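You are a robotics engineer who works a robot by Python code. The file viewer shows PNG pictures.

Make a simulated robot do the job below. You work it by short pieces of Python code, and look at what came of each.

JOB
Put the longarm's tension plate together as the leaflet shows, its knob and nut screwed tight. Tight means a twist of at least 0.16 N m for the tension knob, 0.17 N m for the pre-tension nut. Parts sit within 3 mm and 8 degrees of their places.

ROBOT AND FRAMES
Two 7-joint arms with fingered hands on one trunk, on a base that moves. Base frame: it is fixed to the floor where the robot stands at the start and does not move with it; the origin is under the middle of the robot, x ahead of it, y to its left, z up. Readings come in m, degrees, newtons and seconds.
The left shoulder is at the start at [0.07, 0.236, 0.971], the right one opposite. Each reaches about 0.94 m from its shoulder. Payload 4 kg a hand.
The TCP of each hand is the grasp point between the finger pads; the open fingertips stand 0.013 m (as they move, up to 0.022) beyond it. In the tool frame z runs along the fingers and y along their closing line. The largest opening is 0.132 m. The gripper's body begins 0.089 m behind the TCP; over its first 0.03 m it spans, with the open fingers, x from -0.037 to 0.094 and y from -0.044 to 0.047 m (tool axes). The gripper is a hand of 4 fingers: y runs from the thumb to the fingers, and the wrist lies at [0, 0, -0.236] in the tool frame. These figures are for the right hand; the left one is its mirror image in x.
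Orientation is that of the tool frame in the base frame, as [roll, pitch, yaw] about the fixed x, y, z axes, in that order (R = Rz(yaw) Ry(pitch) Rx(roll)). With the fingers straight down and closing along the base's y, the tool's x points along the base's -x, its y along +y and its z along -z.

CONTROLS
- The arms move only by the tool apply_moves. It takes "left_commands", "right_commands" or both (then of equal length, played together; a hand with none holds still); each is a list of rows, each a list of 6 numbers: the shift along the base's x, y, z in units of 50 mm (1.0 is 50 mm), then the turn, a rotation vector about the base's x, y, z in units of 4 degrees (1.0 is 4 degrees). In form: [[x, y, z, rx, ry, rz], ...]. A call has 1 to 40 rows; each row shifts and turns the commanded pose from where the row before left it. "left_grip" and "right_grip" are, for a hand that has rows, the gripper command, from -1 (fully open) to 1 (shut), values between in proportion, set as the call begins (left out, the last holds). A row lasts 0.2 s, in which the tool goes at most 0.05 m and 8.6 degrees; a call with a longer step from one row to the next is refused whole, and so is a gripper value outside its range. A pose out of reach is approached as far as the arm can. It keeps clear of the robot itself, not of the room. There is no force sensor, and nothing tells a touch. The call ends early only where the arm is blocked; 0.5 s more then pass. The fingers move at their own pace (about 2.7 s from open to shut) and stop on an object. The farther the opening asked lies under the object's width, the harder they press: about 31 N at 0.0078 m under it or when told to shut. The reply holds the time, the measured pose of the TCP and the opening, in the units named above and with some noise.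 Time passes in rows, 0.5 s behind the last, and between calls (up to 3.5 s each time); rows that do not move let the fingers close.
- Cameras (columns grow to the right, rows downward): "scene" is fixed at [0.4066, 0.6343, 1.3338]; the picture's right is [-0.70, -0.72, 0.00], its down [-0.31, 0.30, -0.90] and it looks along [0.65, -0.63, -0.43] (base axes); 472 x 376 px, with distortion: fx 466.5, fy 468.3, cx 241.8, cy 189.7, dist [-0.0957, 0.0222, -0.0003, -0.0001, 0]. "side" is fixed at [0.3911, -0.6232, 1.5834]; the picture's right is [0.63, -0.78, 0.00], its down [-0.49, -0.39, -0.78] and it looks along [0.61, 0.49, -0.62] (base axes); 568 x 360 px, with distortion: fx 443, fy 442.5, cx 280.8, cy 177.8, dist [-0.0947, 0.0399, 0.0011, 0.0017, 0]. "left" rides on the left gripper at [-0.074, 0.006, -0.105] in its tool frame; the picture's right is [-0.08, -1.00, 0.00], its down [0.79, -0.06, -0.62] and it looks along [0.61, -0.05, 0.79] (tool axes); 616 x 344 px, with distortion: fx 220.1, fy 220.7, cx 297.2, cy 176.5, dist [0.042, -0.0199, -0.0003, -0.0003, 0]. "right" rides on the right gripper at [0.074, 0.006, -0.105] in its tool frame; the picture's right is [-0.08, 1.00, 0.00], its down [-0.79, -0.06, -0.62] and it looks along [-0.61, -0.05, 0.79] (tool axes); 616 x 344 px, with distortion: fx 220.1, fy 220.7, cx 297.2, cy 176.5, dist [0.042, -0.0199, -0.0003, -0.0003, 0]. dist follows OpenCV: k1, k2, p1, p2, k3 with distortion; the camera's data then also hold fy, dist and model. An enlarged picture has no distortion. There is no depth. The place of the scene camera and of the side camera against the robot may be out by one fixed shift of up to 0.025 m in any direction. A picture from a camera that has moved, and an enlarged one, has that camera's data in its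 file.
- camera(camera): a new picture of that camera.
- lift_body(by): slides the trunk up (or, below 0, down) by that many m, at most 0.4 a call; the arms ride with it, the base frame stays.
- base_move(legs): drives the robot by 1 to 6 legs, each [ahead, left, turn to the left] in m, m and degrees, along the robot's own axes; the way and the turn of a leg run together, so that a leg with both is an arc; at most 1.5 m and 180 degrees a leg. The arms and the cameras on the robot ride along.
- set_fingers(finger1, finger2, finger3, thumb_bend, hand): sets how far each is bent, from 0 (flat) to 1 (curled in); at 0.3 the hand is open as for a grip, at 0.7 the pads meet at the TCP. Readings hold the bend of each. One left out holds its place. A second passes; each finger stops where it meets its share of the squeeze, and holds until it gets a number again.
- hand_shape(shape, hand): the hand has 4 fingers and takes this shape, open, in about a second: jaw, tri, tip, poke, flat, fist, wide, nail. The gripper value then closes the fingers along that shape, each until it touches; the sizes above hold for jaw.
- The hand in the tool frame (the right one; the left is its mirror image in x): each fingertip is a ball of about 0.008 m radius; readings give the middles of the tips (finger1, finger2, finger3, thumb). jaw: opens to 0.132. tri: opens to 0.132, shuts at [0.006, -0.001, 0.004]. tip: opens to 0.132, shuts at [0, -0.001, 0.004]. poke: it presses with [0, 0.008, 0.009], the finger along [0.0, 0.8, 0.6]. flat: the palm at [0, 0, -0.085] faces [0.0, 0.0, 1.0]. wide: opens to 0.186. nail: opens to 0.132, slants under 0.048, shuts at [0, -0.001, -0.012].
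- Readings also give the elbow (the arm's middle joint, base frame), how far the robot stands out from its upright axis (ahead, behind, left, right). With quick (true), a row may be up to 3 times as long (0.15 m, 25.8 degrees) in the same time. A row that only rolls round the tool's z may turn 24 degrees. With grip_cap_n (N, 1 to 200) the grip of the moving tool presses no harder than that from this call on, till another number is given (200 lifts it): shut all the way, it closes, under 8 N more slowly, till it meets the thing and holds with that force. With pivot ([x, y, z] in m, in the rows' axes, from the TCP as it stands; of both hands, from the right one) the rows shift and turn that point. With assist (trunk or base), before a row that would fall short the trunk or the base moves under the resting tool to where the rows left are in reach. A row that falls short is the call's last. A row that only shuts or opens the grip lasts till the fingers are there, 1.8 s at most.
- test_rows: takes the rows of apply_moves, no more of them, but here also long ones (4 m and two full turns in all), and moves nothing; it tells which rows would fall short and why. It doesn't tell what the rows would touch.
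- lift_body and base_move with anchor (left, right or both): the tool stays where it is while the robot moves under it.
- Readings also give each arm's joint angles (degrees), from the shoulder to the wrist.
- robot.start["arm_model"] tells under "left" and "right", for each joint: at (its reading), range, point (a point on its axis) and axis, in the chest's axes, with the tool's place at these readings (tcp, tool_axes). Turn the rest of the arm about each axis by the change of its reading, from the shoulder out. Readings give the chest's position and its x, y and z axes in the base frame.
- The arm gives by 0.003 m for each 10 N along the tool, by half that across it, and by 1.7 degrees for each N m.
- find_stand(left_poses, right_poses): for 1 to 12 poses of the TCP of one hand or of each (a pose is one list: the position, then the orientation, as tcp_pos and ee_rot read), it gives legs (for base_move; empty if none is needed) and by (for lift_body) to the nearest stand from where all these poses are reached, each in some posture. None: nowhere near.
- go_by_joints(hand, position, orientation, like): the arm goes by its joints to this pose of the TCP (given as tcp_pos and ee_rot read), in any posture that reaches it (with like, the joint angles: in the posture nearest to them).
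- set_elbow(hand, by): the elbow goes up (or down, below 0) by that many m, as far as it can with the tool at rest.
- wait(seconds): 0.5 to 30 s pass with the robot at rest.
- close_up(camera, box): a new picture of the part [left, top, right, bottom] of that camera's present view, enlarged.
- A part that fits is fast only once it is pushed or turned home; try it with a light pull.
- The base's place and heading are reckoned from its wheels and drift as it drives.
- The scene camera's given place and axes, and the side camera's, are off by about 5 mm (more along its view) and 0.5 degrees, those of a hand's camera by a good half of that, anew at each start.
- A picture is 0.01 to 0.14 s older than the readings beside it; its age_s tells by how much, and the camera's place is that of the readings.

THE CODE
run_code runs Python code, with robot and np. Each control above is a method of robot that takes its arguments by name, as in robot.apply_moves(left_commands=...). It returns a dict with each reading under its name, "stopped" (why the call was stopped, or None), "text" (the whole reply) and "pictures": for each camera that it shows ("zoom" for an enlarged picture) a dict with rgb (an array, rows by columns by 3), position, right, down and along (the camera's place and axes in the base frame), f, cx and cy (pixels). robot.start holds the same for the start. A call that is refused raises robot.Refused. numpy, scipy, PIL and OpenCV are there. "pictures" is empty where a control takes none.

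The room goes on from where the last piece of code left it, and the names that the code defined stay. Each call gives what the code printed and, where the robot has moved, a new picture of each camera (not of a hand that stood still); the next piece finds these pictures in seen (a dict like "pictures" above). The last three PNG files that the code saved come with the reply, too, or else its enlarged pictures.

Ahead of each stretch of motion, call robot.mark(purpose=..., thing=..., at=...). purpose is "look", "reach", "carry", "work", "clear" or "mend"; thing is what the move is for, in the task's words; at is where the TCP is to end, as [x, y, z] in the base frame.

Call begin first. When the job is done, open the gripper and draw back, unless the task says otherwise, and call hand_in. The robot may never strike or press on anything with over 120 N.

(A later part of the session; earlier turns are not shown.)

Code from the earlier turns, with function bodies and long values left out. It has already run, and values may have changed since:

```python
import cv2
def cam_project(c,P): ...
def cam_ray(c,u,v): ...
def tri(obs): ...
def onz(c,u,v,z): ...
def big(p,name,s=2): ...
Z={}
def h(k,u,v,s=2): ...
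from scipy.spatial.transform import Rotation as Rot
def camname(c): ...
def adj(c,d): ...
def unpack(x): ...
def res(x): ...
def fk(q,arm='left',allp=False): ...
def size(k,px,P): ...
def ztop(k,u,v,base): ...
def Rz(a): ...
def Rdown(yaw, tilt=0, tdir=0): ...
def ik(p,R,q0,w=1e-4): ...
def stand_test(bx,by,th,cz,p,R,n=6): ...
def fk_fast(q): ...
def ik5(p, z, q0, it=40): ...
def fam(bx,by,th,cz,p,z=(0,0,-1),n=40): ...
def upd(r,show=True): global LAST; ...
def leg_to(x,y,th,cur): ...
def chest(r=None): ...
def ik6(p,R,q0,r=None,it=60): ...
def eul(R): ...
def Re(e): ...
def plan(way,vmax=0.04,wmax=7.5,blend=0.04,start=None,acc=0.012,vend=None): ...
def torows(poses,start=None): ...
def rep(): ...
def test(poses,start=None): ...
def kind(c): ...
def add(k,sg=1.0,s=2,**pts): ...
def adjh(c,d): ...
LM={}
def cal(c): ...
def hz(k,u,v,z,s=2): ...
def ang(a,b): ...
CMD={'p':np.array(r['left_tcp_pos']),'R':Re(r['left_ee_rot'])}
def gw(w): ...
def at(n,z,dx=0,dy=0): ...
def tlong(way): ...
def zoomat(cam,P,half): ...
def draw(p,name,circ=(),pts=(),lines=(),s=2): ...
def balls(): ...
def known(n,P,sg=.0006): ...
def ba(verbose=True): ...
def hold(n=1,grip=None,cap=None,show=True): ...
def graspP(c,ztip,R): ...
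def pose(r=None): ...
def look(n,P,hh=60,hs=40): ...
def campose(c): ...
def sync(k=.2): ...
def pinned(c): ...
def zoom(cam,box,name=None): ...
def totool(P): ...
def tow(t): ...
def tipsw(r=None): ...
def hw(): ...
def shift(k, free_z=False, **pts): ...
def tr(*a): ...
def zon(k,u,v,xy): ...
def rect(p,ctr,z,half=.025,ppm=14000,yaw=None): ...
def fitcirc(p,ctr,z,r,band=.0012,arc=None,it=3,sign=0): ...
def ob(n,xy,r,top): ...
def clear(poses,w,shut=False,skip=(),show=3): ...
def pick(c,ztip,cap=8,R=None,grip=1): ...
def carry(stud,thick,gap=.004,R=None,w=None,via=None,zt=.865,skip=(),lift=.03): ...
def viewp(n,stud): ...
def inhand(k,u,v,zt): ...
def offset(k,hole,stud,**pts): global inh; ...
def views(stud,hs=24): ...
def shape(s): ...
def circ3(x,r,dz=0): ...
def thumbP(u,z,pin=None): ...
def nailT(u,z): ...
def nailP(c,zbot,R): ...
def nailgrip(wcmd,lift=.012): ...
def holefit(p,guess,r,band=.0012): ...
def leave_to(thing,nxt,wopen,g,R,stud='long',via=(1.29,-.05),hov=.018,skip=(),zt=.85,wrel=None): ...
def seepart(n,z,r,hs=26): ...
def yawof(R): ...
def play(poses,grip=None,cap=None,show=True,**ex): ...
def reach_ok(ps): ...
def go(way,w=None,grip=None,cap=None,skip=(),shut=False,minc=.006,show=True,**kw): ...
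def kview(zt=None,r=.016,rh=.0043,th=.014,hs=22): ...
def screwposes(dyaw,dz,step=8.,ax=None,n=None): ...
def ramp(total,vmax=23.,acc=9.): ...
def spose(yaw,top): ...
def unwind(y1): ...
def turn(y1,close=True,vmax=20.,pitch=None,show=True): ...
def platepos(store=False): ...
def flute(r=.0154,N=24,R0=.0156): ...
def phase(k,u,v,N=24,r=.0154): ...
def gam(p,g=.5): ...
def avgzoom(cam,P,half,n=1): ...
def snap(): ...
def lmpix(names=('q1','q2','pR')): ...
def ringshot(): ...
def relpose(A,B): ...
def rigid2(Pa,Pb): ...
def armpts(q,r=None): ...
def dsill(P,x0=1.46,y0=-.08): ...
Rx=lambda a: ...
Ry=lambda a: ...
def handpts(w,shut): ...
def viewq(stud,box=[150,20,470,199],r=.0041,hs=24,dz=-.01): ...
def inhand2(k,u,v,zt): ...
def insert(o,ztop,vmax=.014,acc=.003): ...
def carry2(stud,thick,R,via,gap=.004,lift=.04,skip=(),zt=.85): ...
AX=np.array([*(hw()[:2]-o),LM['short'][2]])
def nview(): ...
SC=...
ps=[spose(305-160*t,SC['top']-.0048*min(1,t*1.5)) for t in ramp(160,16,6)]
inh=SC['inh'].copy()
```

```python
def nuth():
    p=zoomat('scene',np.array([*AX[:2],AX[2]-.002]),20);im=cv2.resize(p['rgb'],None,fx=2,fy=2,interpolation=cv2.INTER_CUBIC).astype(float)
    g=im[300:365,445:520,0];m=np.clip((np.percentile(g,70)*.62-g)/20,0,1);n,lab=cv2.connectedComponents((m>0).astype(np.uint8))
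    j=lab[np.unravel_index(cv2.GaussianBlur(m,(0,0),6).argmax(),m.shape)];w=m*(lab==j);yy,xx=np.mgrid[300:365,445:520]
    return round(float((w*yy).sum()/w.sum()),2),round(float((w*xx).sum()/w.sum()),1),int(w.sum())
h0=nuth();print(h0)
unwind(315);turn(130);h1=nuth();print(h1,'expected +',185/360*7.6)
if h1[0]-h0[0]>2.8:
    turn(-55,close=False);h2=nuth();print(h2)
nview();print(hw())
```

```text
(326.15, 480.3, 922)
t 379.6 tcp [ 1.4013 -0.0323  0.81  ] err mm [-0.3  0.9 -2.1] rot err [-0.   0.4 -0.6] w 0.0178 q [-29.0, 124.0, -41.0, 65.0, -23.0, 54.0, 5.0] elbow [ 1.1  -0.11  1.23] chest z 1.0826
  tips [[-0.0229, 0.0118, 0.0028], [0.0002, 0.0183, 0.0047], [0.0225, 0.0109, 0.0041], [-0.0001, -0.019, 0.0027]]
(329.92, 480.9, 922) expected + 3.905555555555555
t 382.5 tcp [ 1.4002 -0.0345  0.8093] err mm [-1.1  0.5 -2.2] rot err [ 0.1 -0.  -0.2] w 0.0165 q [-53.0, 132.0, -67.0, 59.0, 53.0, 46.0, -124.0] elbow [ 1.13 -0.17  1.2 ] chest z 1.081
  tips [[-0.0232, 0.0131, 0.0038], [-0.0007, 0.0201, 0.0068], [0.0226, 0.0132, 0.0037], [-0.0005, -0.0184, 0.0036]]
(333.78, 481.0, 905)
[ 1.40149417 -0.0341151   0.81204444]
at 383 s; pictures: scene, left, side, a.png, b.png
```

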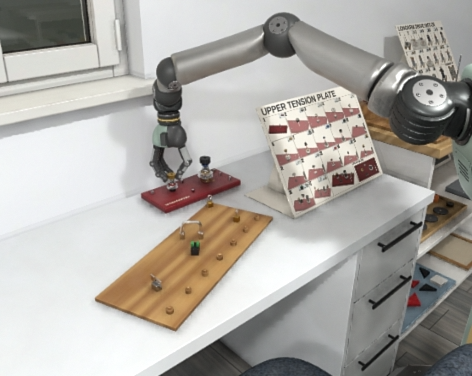

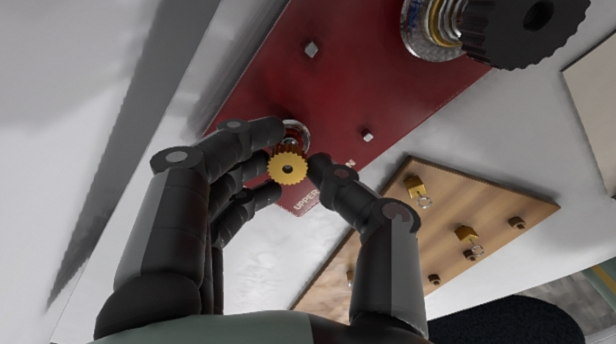

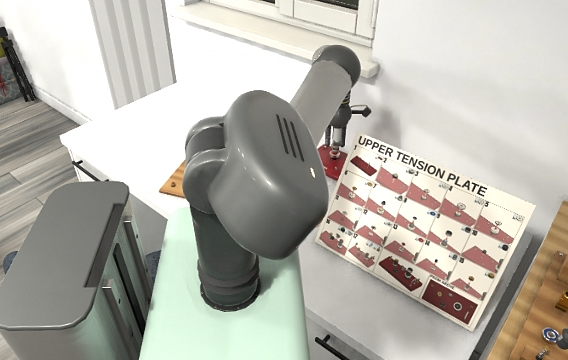

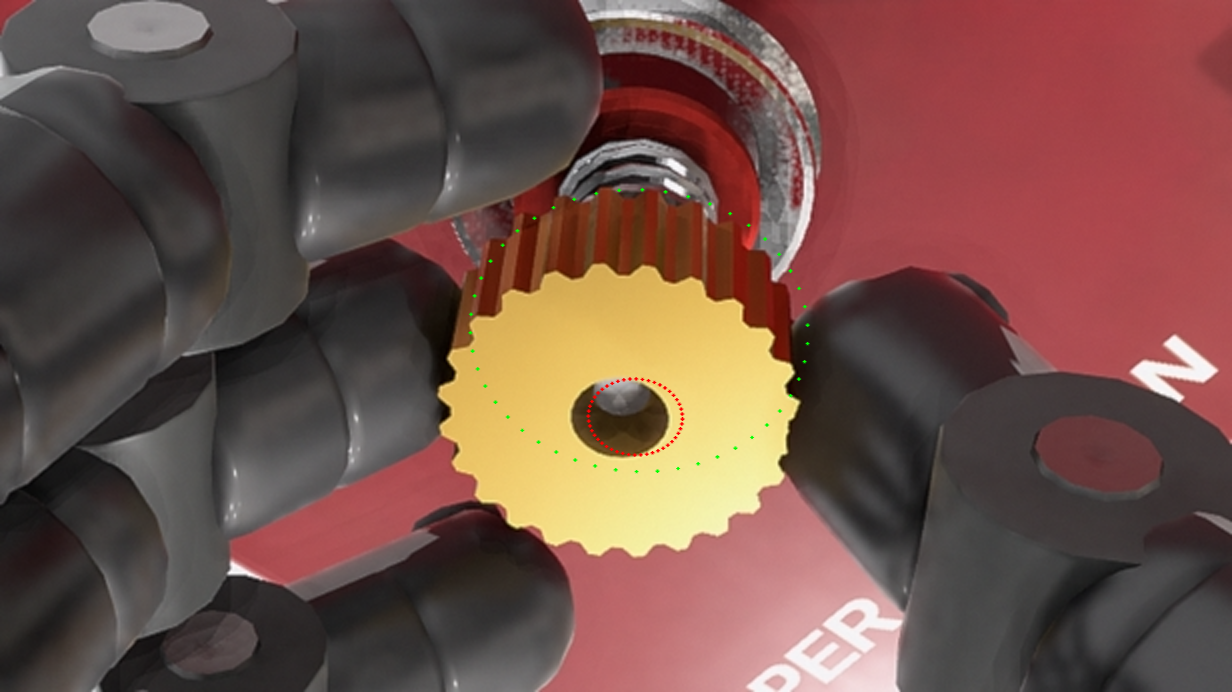

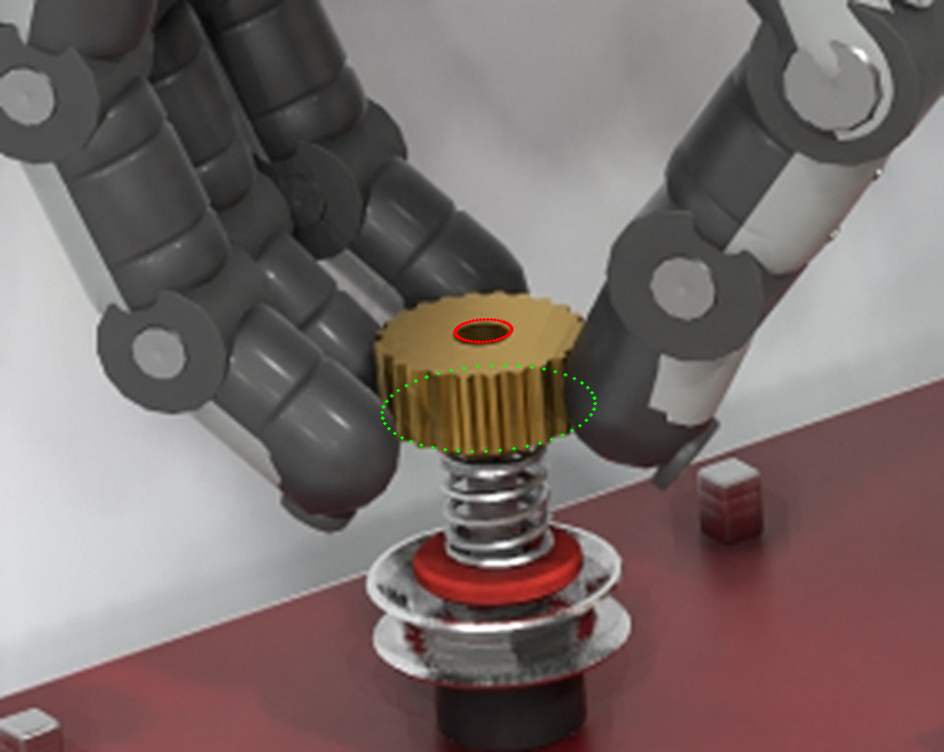

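```python
SC['top']+=.0005
h0=h2
unwind(315);turn(130);h1=nuth();print(h1,'moved',h1[0]-h0[0],'expected',185/360*7.5)
if h1[0]-h0[0]>3.3:
    turn(-30,close=False);h2=nuth();print(h2,'moved',h2[0]-h1[0],'expected',160/360*7.5)
nview();print(hw(),platepos())
```

```text
t 391.9 tcp [ 1.4017 -0.0333  0.8105] err mm [ 0.1 -0.1 -1. ] rot err [-0.2 -0.1 -0.7] w 0.0175 q [-28.0, 124.0, -42.0, 65.0, -22.0, 53.0, 5.0] elbow [ 1.1  -0.11  1.23] chest z 1.0806
  tips [[-0.0232, 0.0124, 0.0041], [0.0002, 0.0193, 0.0055], [0.0229, 0.0122, 0.0055], [0.0001, -0.0176, 0.0035]]
(337.67, 481.4, 918) moved 3.890000000000043 expected 3.854166666666666
t 394.6 tcp [ 1.4007 -0.0356  0.8097] err mm [-1.  -0.6 -1.4] rot err [-0.1 -0.1 -0.3] w 0.0169 q [-49.0, 132.0, -64.0, 61.0, 46.0, 48.0, -105.0] elbow [ 1.13 -0.17  1.2 ] chest z 1.0808
  tips [[-0.0224, 0.0152, 0.0044], [-0.0003, 0.0205, 0.0053], [0.0233, 0.0148, 0.0046], [-0.0006, -0.019, 0.0039]]
(340.93, 481.7, 908) moved 3.259999999999991 expected 3.333333333333333
[ 1.40149417 -0.0341151   0.81158611] [('pL', 0, 0, 0.99), ('q2', 0, 0, 1.0)]
at 395 s; pictures: scene, left, side, a.png, b.png
```

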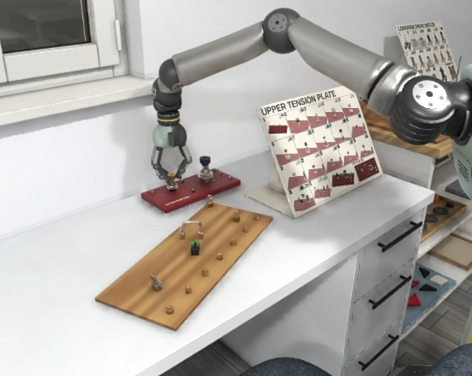

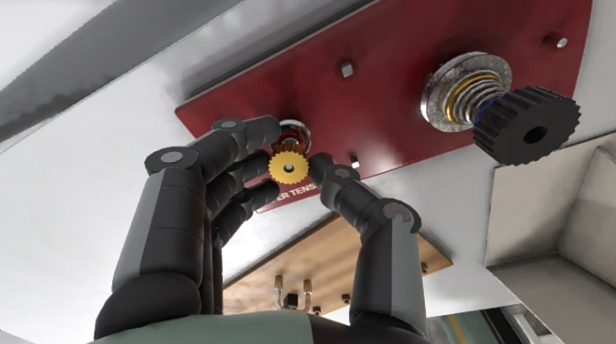

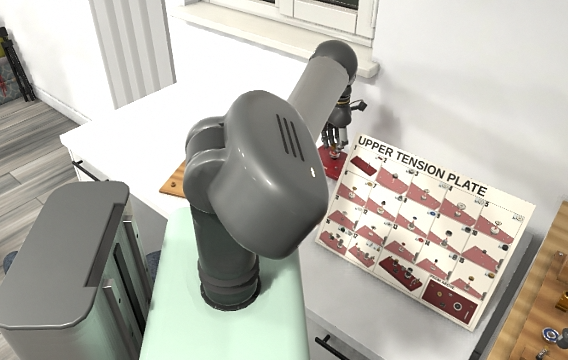

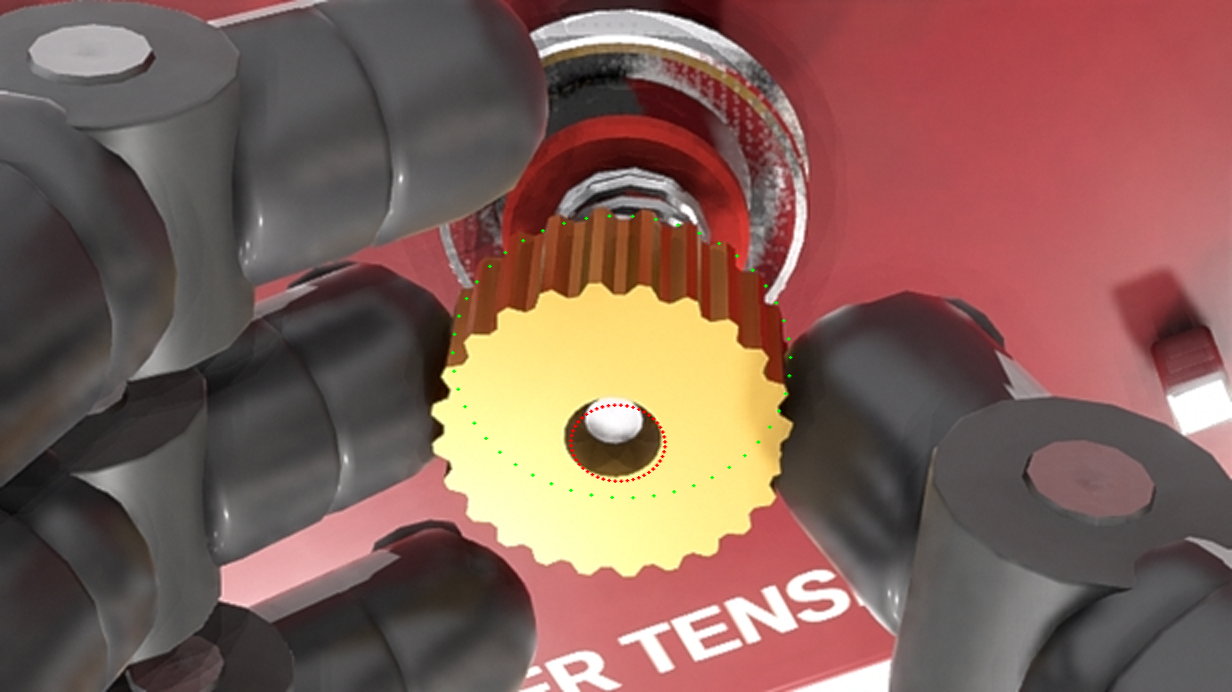

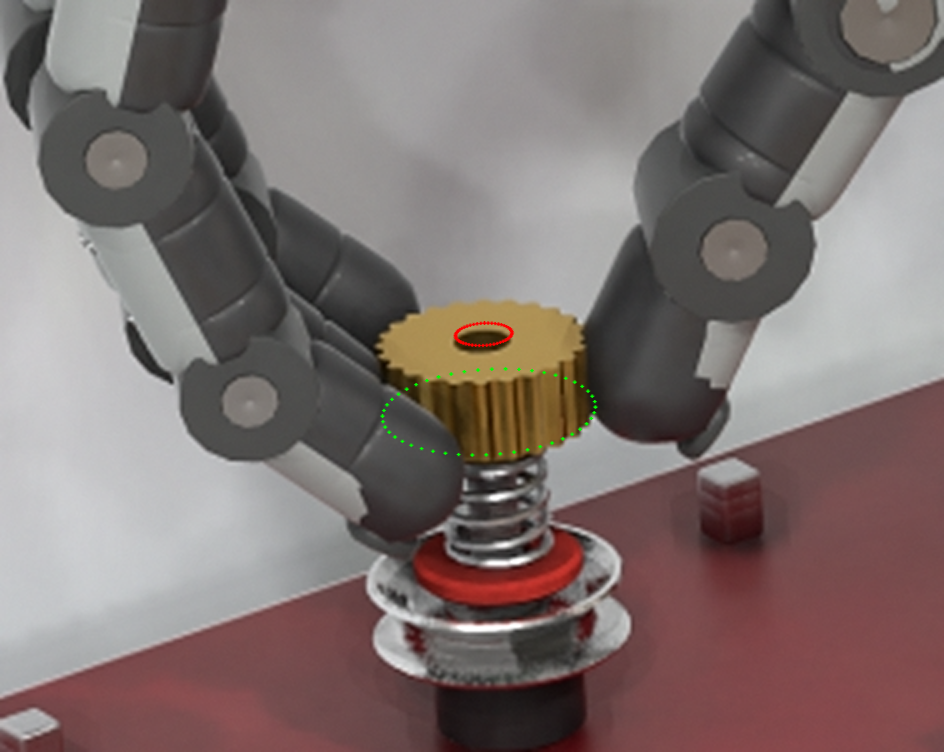

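```python
h0=h2
turn(-75,close=False,vmax=12);h1=nuth();print(h1,'moved',h1[0]-h0[0],'expected',45/360*7.5);nview()
```

```text
t 396.1 tcp [ 1.3997 -0.0338  0.8082] err mm [-1.3  1.1 -2.8] rot err [ 0.1  0.1 -0.4] w 0.0172 q [-55.0, 131.0, -68.0, 56.0, 58.0, 45.0, -141.0] elbow [ 1.13 -0.18  1.19] chest z 1.0791
  tips [[-0.0227, 0.0159, 0.0043], [-0.0003, 0.0205, 0.0053], [0.0233, 0.0148, 0.0046], [-0.0009, -0.018, 0.0042]]
(341.79, 480.8, 857) moved 0.8600000000000136 expected 0.9375
at 396 s; pictures: scene, left, side, a.png, b.png
```

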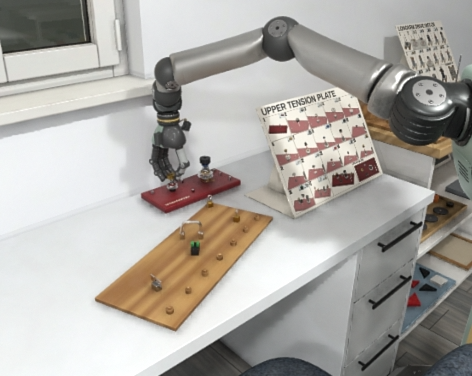

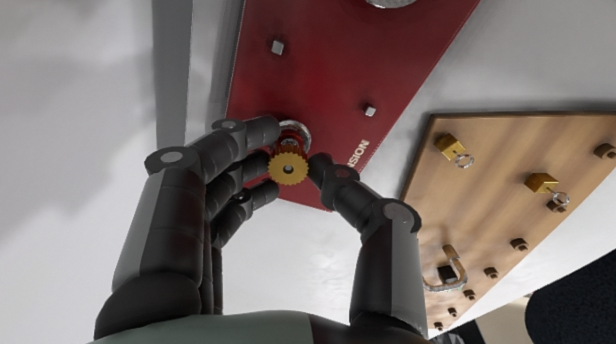

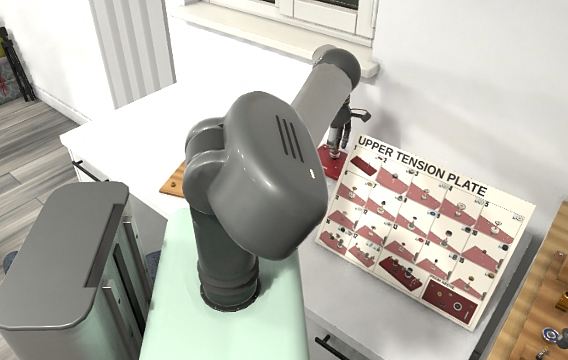

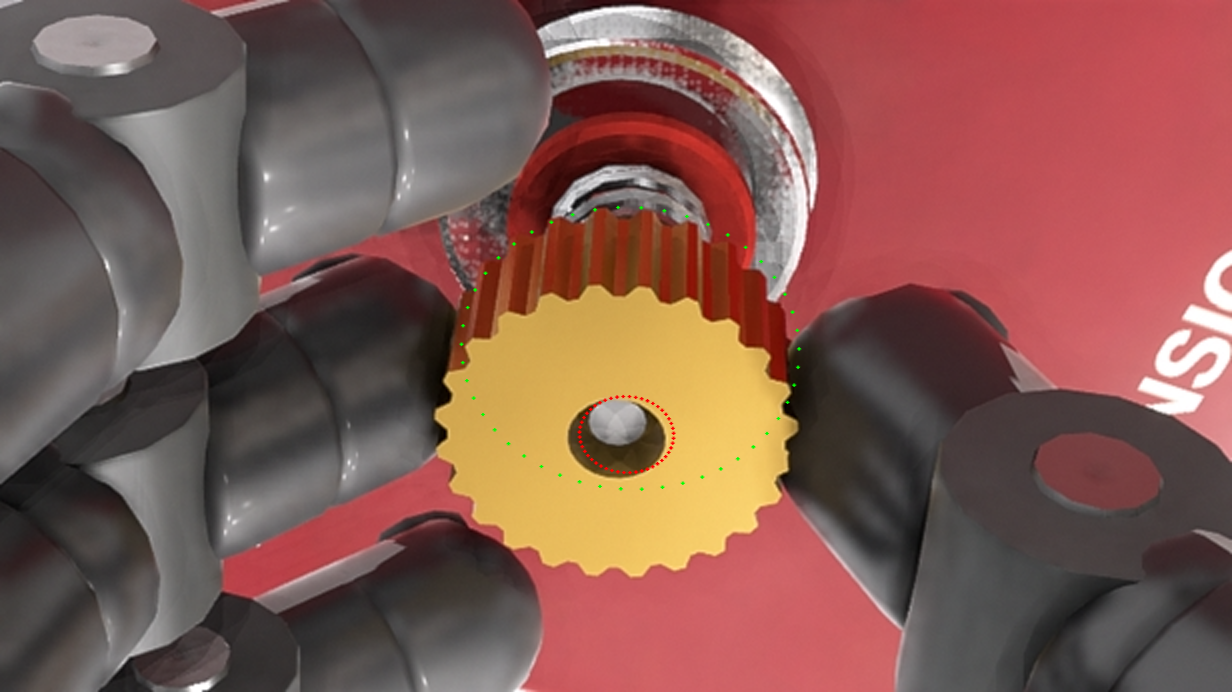

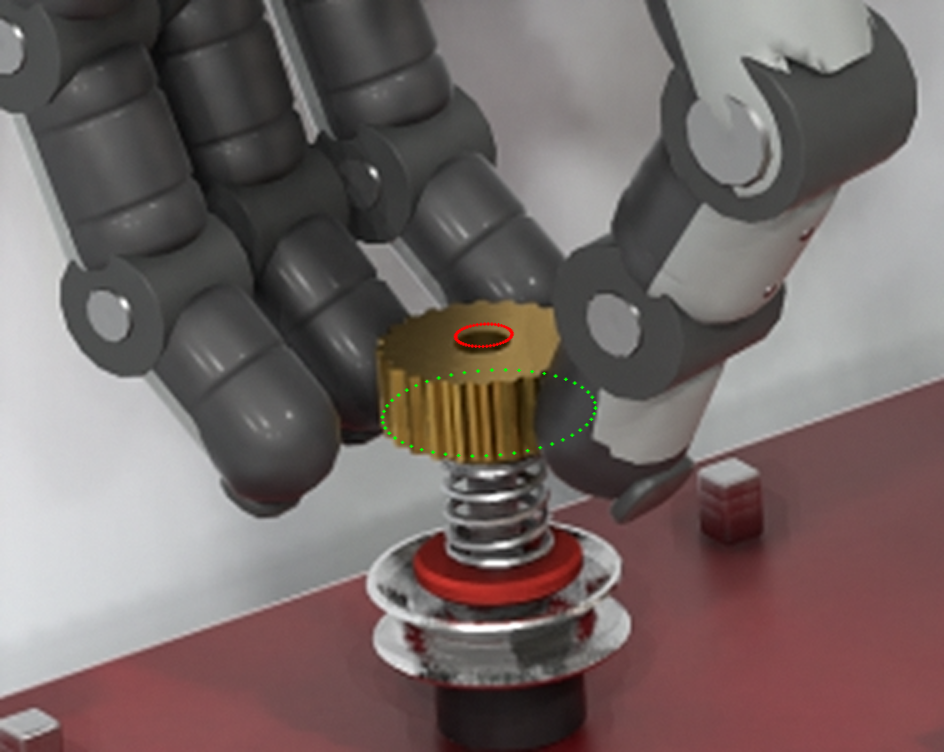

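```python
h0=h1;SC['top']+=.0003
unwind(262);turn(158);h1=nuth();print(h1,'moved',h1[0]-h0[0],'expected',104/360*7.5);nview()
```

```text
t 404.2 tcp [ 1.4012 -0.0314  0.8084] err mm [-0.   1.8 -2.6] rot err [ 0.2  0.1 -0.5] w 0.018 q [-26.0, 121.0, -35.0, 62.0, -37.0, 51.0, 22.0] elbow [ 1.1  -0.1   1.21] chest z 1.079
  tips [[-0.0225, 0.0115, 0.0021], [0.0002, 0.0198, 0.005], [0.0234, 0.0107, 0.003], [0.0001, -0.0168, 0.003]]
(343.69, 482.1, 867) moved 1.8999999999999773 expected 2.1666666666666665
at 404 s; pictures: scene, left, side, a.png, b.png
```

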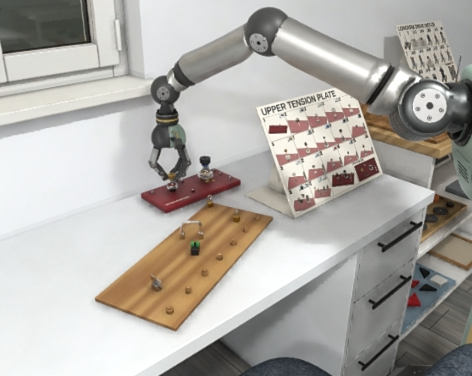

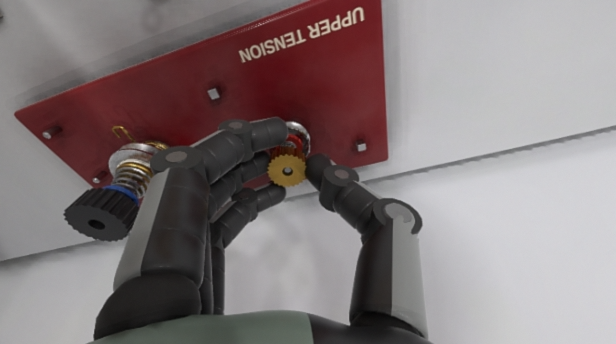

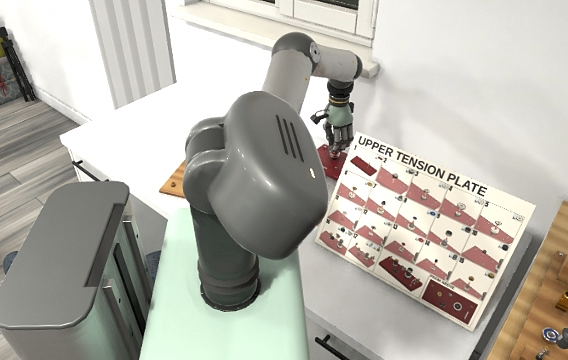

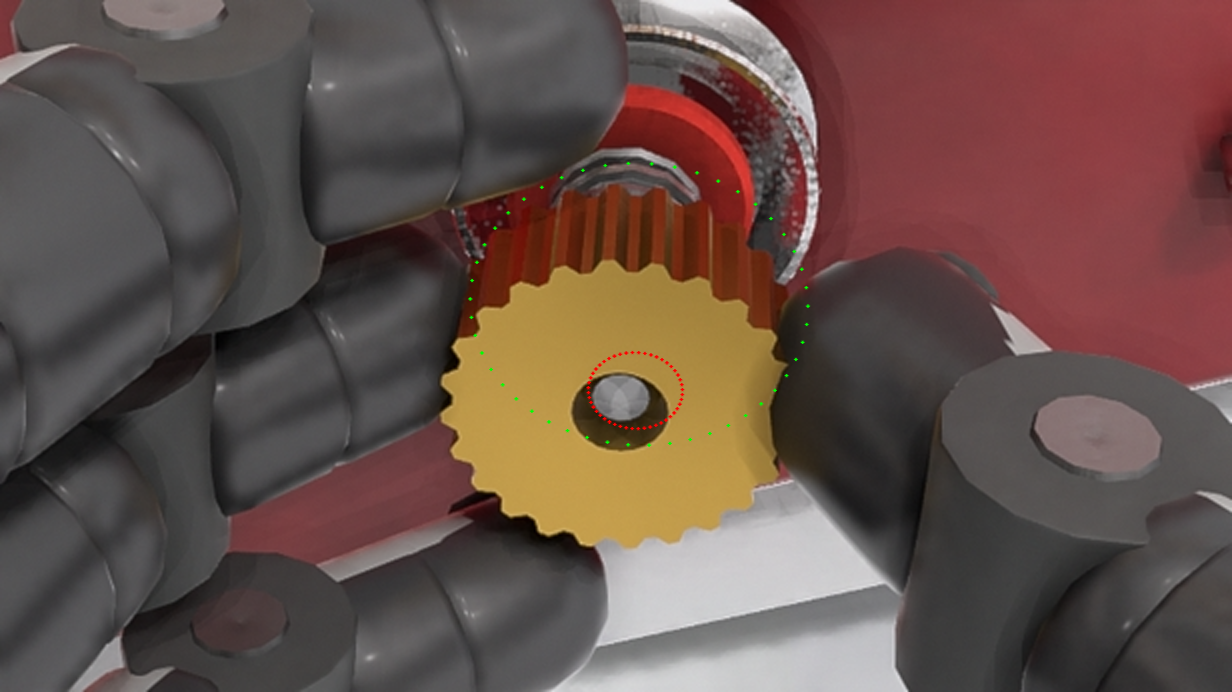

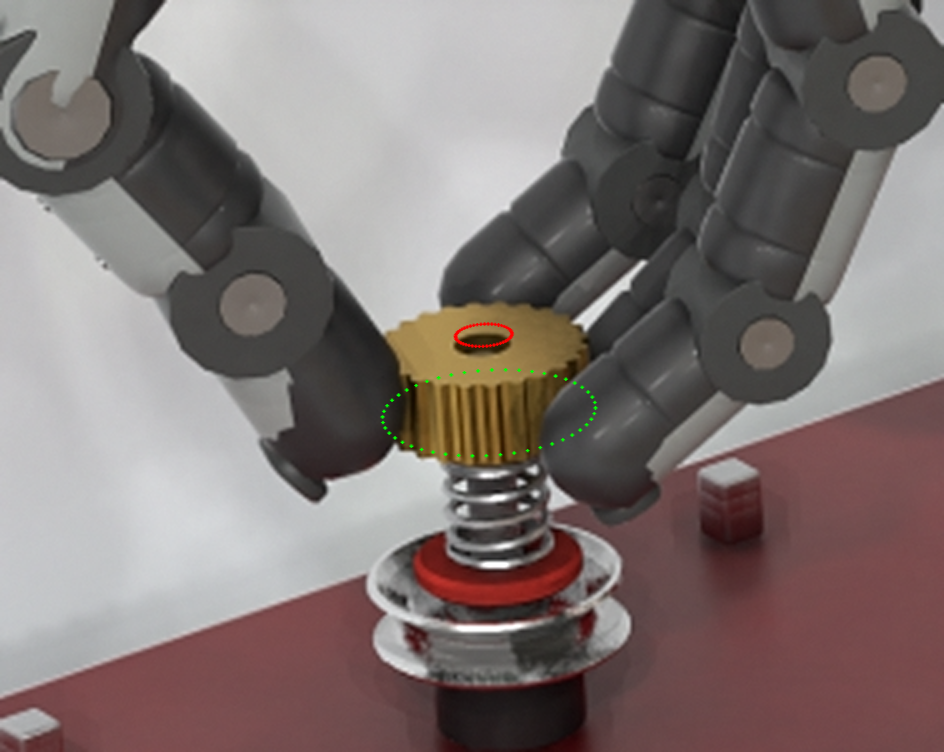

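```python
ph0=phase('vh',620,411,r=.012);h0=h1
SC['cap']=31;SC['wc']=.012
hold(2,grip=gw(SC['wc']),cap=31,show=False)
turn(136,close=False,vmax=6,pitch=0);h1=nuth();print(ph0,h1,'moved',h1[0]-h0[0],'expected',22/360*7.5,platepos());nview()
```

```text
t 406.3 tcp [ 1.4027 -0.0324  0.8097] err mm [ 1.2  0.8 -1.3] rot err [ 0.2 -0.1 -0.4] w 0.0151 q [-27.0, 123.0, -39.0, 64.0, -29.0, 52.0, 6.0] elbow [ 1.1  -0.1   1.22] chest z 1.079
  tips [[-0.0234, 0.0084, 0.0027], [-0.0009, 0.0196, 0.0066], [0.0228, 0.0081, 0.0034], [0.0004, -0.0165, 0.0026]]
-0.88 (344.12, 482.0, 882) moved 0.4300000000000068 expected 0.4583333333333333 [('pL', 0, 0, 0.99), ('q2', 0, 0, 1.0)]
at 406 s; pictures: scene, left, side, a.png, b.png
```

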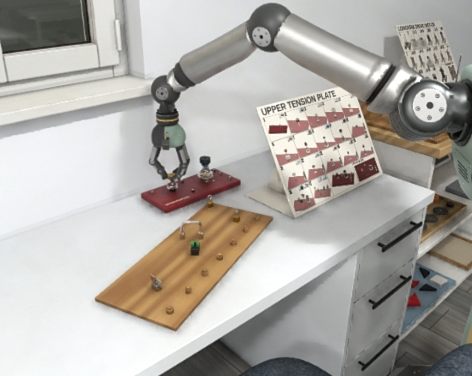

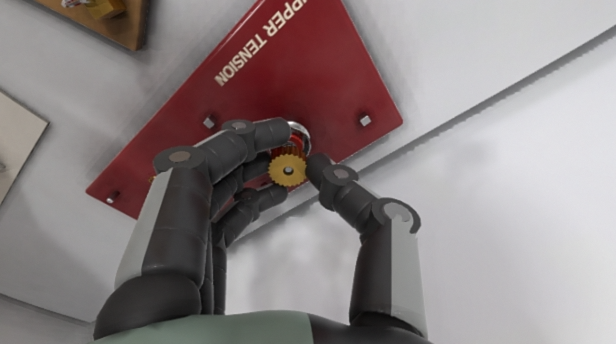

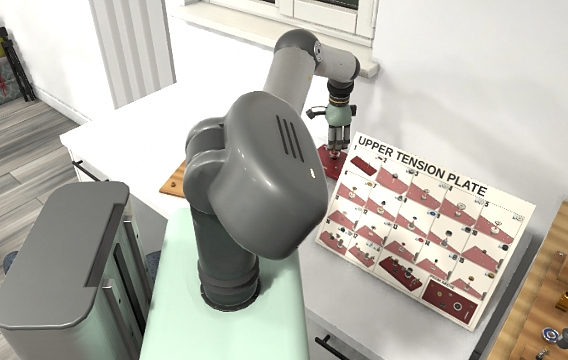

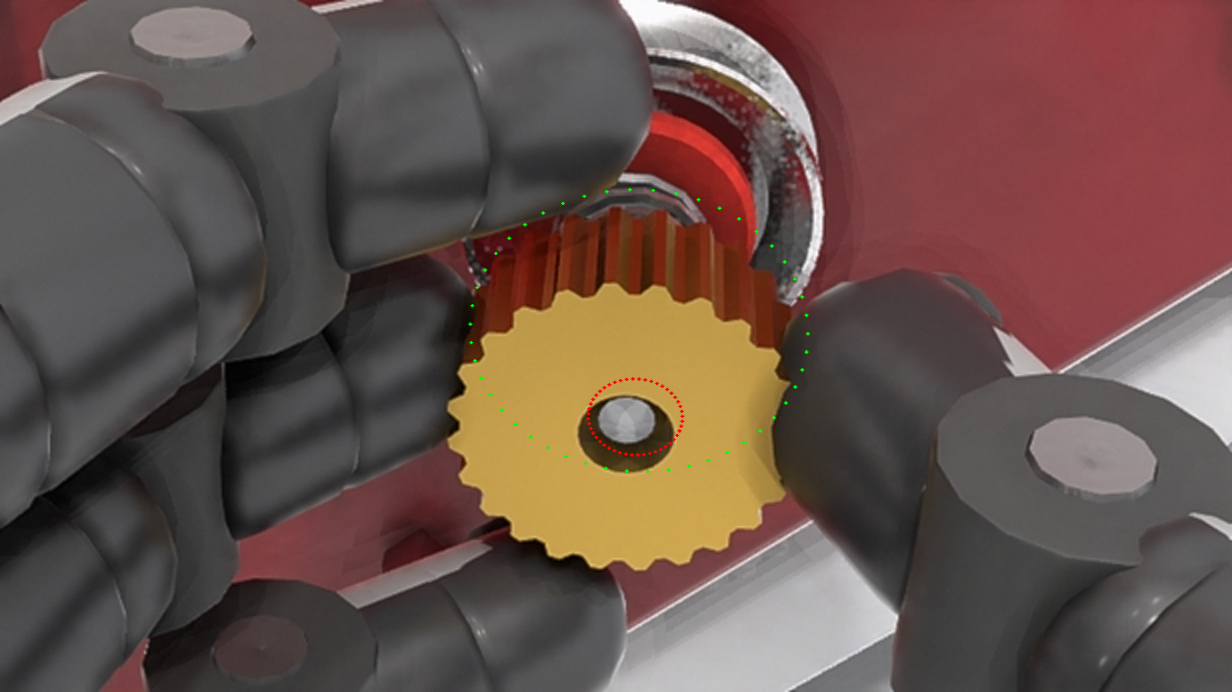

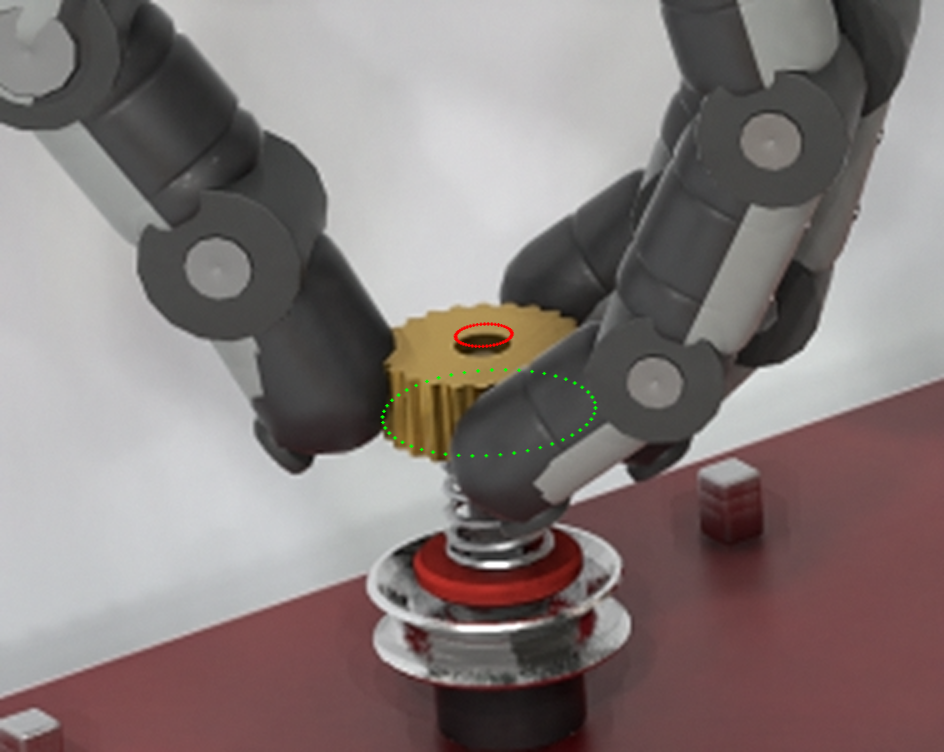

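```python
def nutphase():
    p=zoomat('left',hw(),52);Z['n']=p;im=cv2.resize(p['rgb'],None,fx=2,fy=2,interpolation=cv2.INTER_CUBIC).astype(float)
    u,v=(cam_project(cal(p),hw())[0]+.5)*2-.5;u,v=int(u),int(v)
    ring=np.array([im[int(v+15+95*np.sin(a)),int(u+120*np.cos(a))] for a in np.linspace(0,6.28,40)]);col=np.median(ring,0)
    m=(np.linalg.norm(im-col,axis=2)>45).astype(np.uint8);m=cv2.morphologyEx(m,cv2.MORPH_CLOSE,np.ones((5,5)))
    n,lab,st,ce=cv2.connectedComponentsWithStats(m);js=[j for j in range(1,n) if 6000<st[j,4]<16000];j=min(js,key=lambda j:np.hypot(*(ce[j]-[u,v])))
    return phase('n',*ce[j],r=.012),ce[j].round(1)
def wrap15(a): return (a+7.5)%15-7.5
ph,ce=nutphase();print(ph,ce);y=SC['yaw']
for i in range(6):
    y-=20;turn(y,close=False,vmax=7,pitch=0,show=False);p2,ce=nutphase();print(y,p2,'dphase',round(wrap15(p2-ph),1),ce,'rot err',np.degrees(Rot.from_matrix(pose()[1]@CMD['R'].T).as_rotvec()).round(1))
    d=wrap15(p2-ph);ph=p2
    if abs(d)>2.2:break
print(platepos());nview()
```

```text
0.66 [641.1 357.8]
116 -2.2 dphase -2.9 [634.2 321.5] rot err [ 0.2  0.2 -0.2]
[('pL', 0, 0, 0.99), ('q2', 0, 0, 1.0)]
at 408 s; pictures: scene, left, side, a.png, b.png
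```

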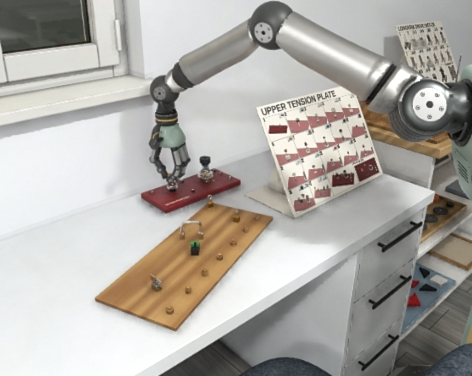

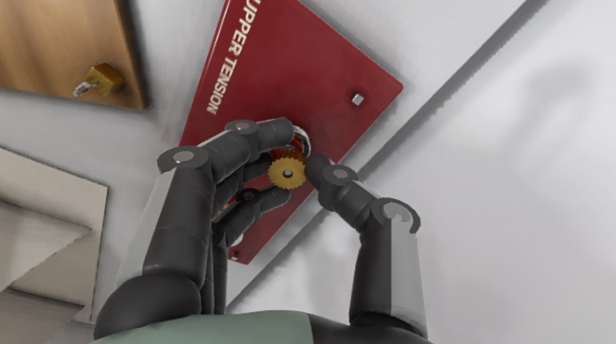

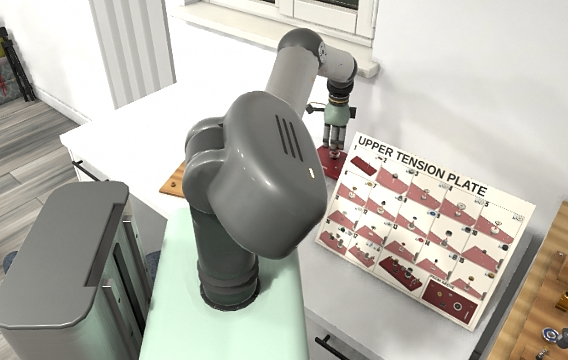

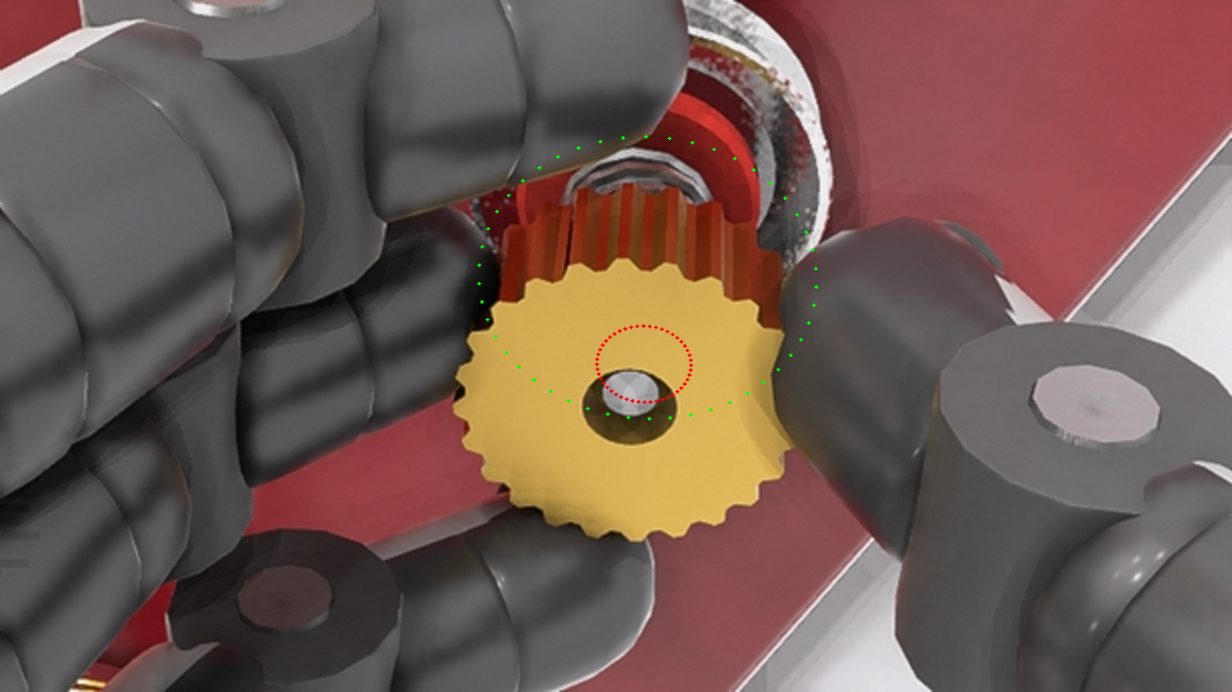

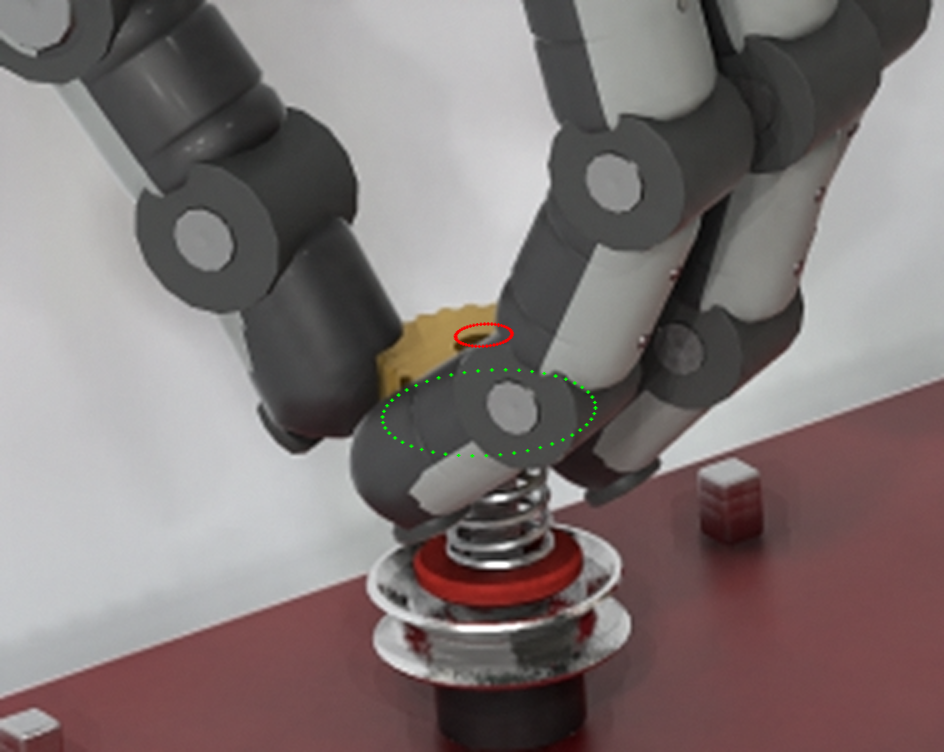

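```python
y-=10;turn(y,close=False,vmax=4,pitch=0);p2,ce=nutphase();print(y,p2,'dphase',round(wrap15(p2-ph),1),ce);ph=p2
A=[zoom('left',b) for b in ([190,0,430,135],[0,0,240,135])];draw(A[0],'c.png');nview();print(platepos())
```

```text
t 408.5 tcp [ 1.4027 -0.0306  0.8094] err mm [ 0.7  2.7 -1.6] rot err [ 0.3 -0.   0.1] w 0.0149 q [-30.0, 125.0, -44.0, 65.0, -18.0, 54.0, -15.0] elbow [ 1.1  -0.11  1.22] chest z 1.0803
  tips [[-0.0229, 0.0091, 0.0032], [0.0001, 0.0191, 0.0056], [0.0228, 0.0078, 0.003], [0.0004, -0.0165, 0.0026]]
106 -0.85 dphase 1.3 [619.2 335.4]
[('pL', 0, 0, 0.99), ('q2', 0, 0, 1.0)]
at 409 s; pictures: scene, left, side, c.png, a.png, b.png
```

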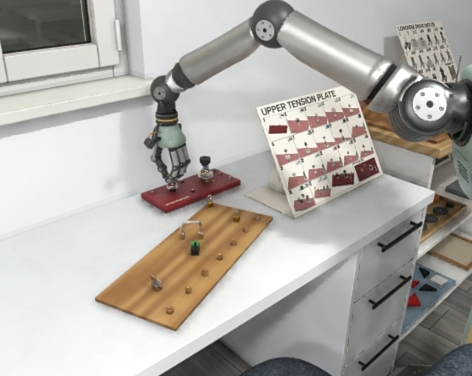

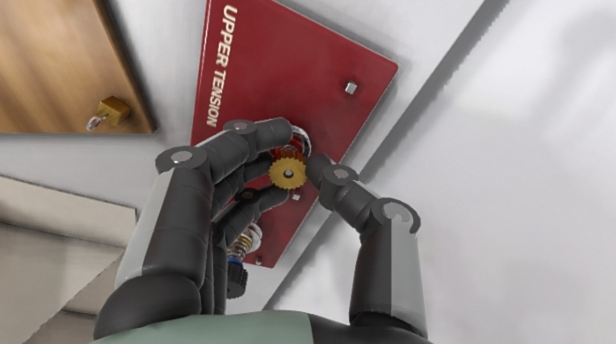

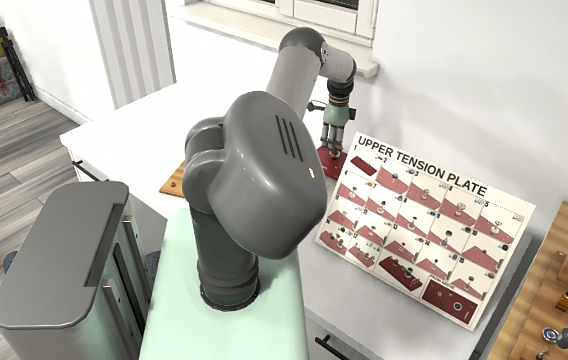

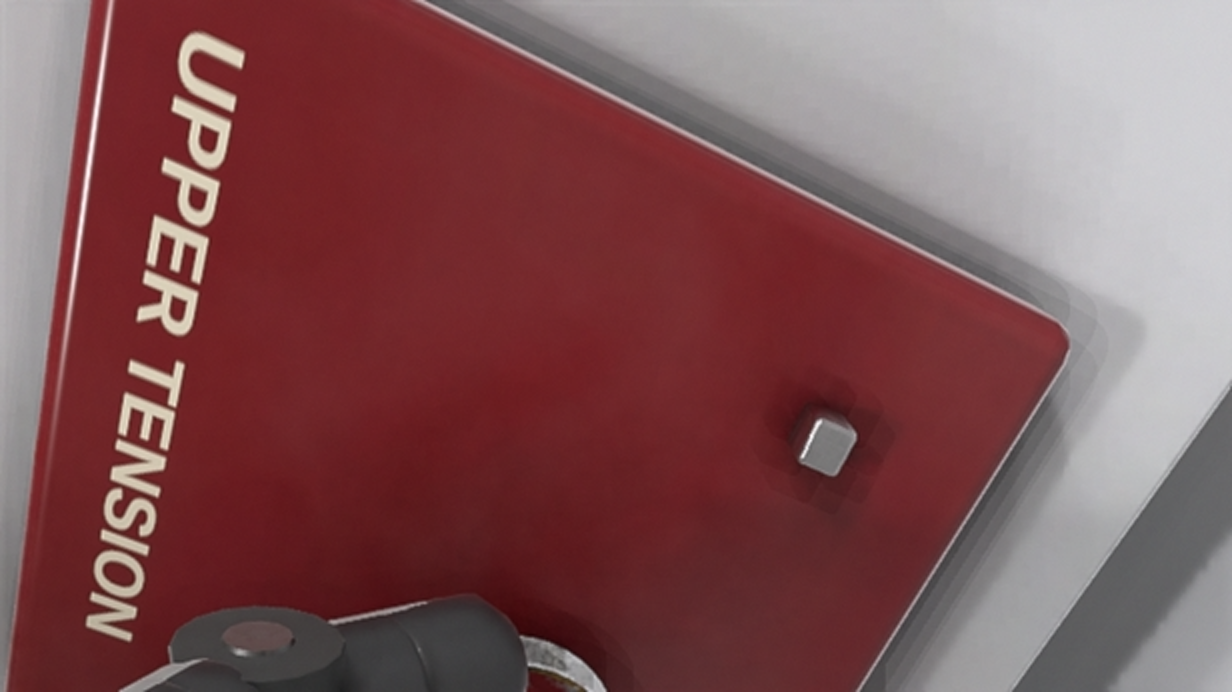

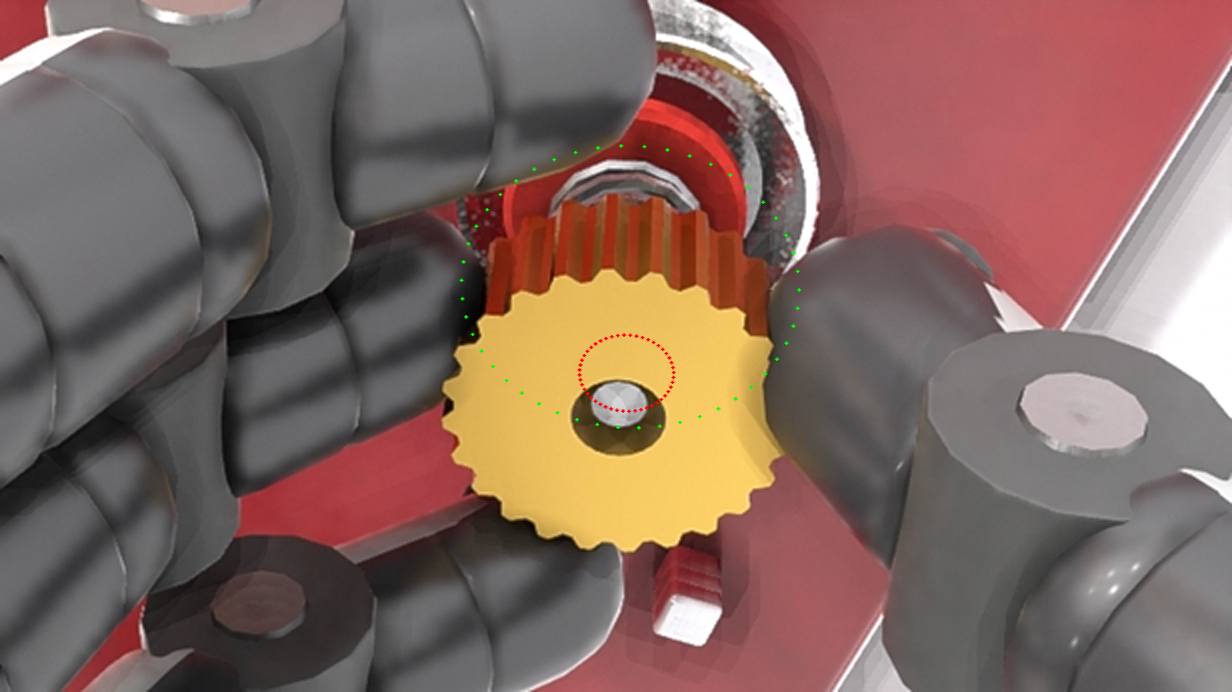

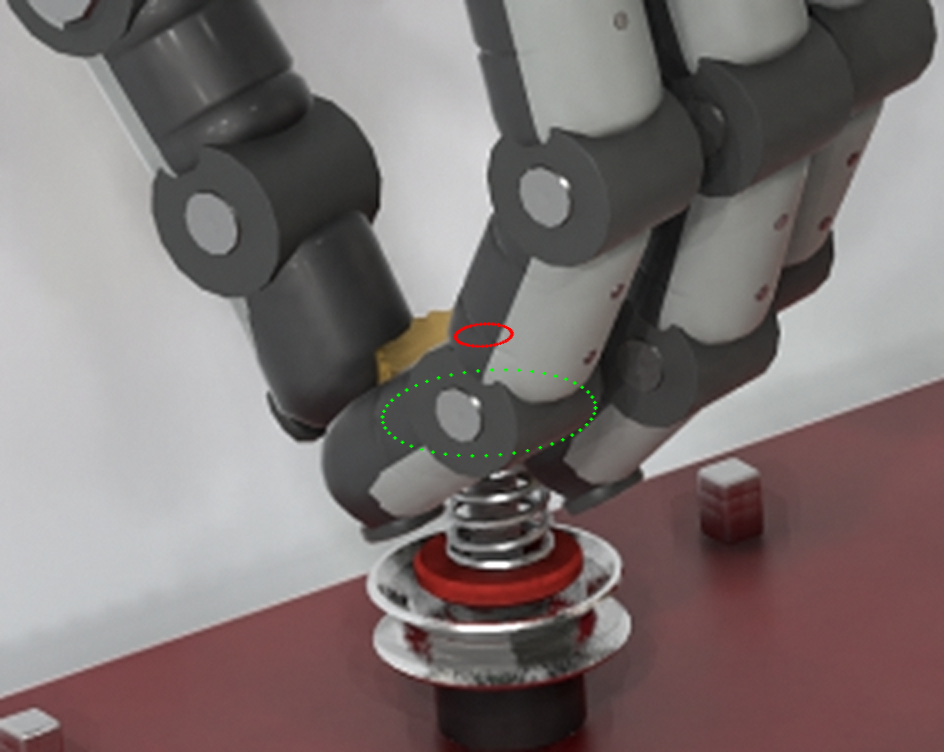

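```python
def slipof(a,b): return (a-b+3)%15-3
for i in range(8):
    y-=10;turn(y,close=False,vmax=5,pitch=0,show=False);p2,ce=nutphase();d=slipof(p2,ph);ph=p2
    print(y,p2,'slip',round(d,1),totool(hz('n',*ce,.8102)).round(4),'rot err',np.degrees(Rot.from_matrix(pose()[1]@CMD['R'].T).as_rotvec()).round(1),((pose()[0]-CMD['p'])*1e3).round(1))
    if d>6:break
A=[zoom('left',b) for b in ([190,0,430,135],[0,0,240,135])];draw(A[0],'c.png');nview();print(platepos())
```

```text
96 0.65 slip 1.5 [0.0052 0.0008 0.0008] rot err [ 0.2 -0.1 -0.2] [ 0.2  2.4 -0.1]
86 -7.28 slip 7.1 [0.004  0.0003 0.0008] rot err [ 0.2  0.2 -0.6] [ 1.   2.7 -1.7]
[('pL', 0, 0, 0.99), ('q2', 0, 0, 1.0)]
at 410 s; pictures: scene, left, side, c.png, a.png, b.png
```

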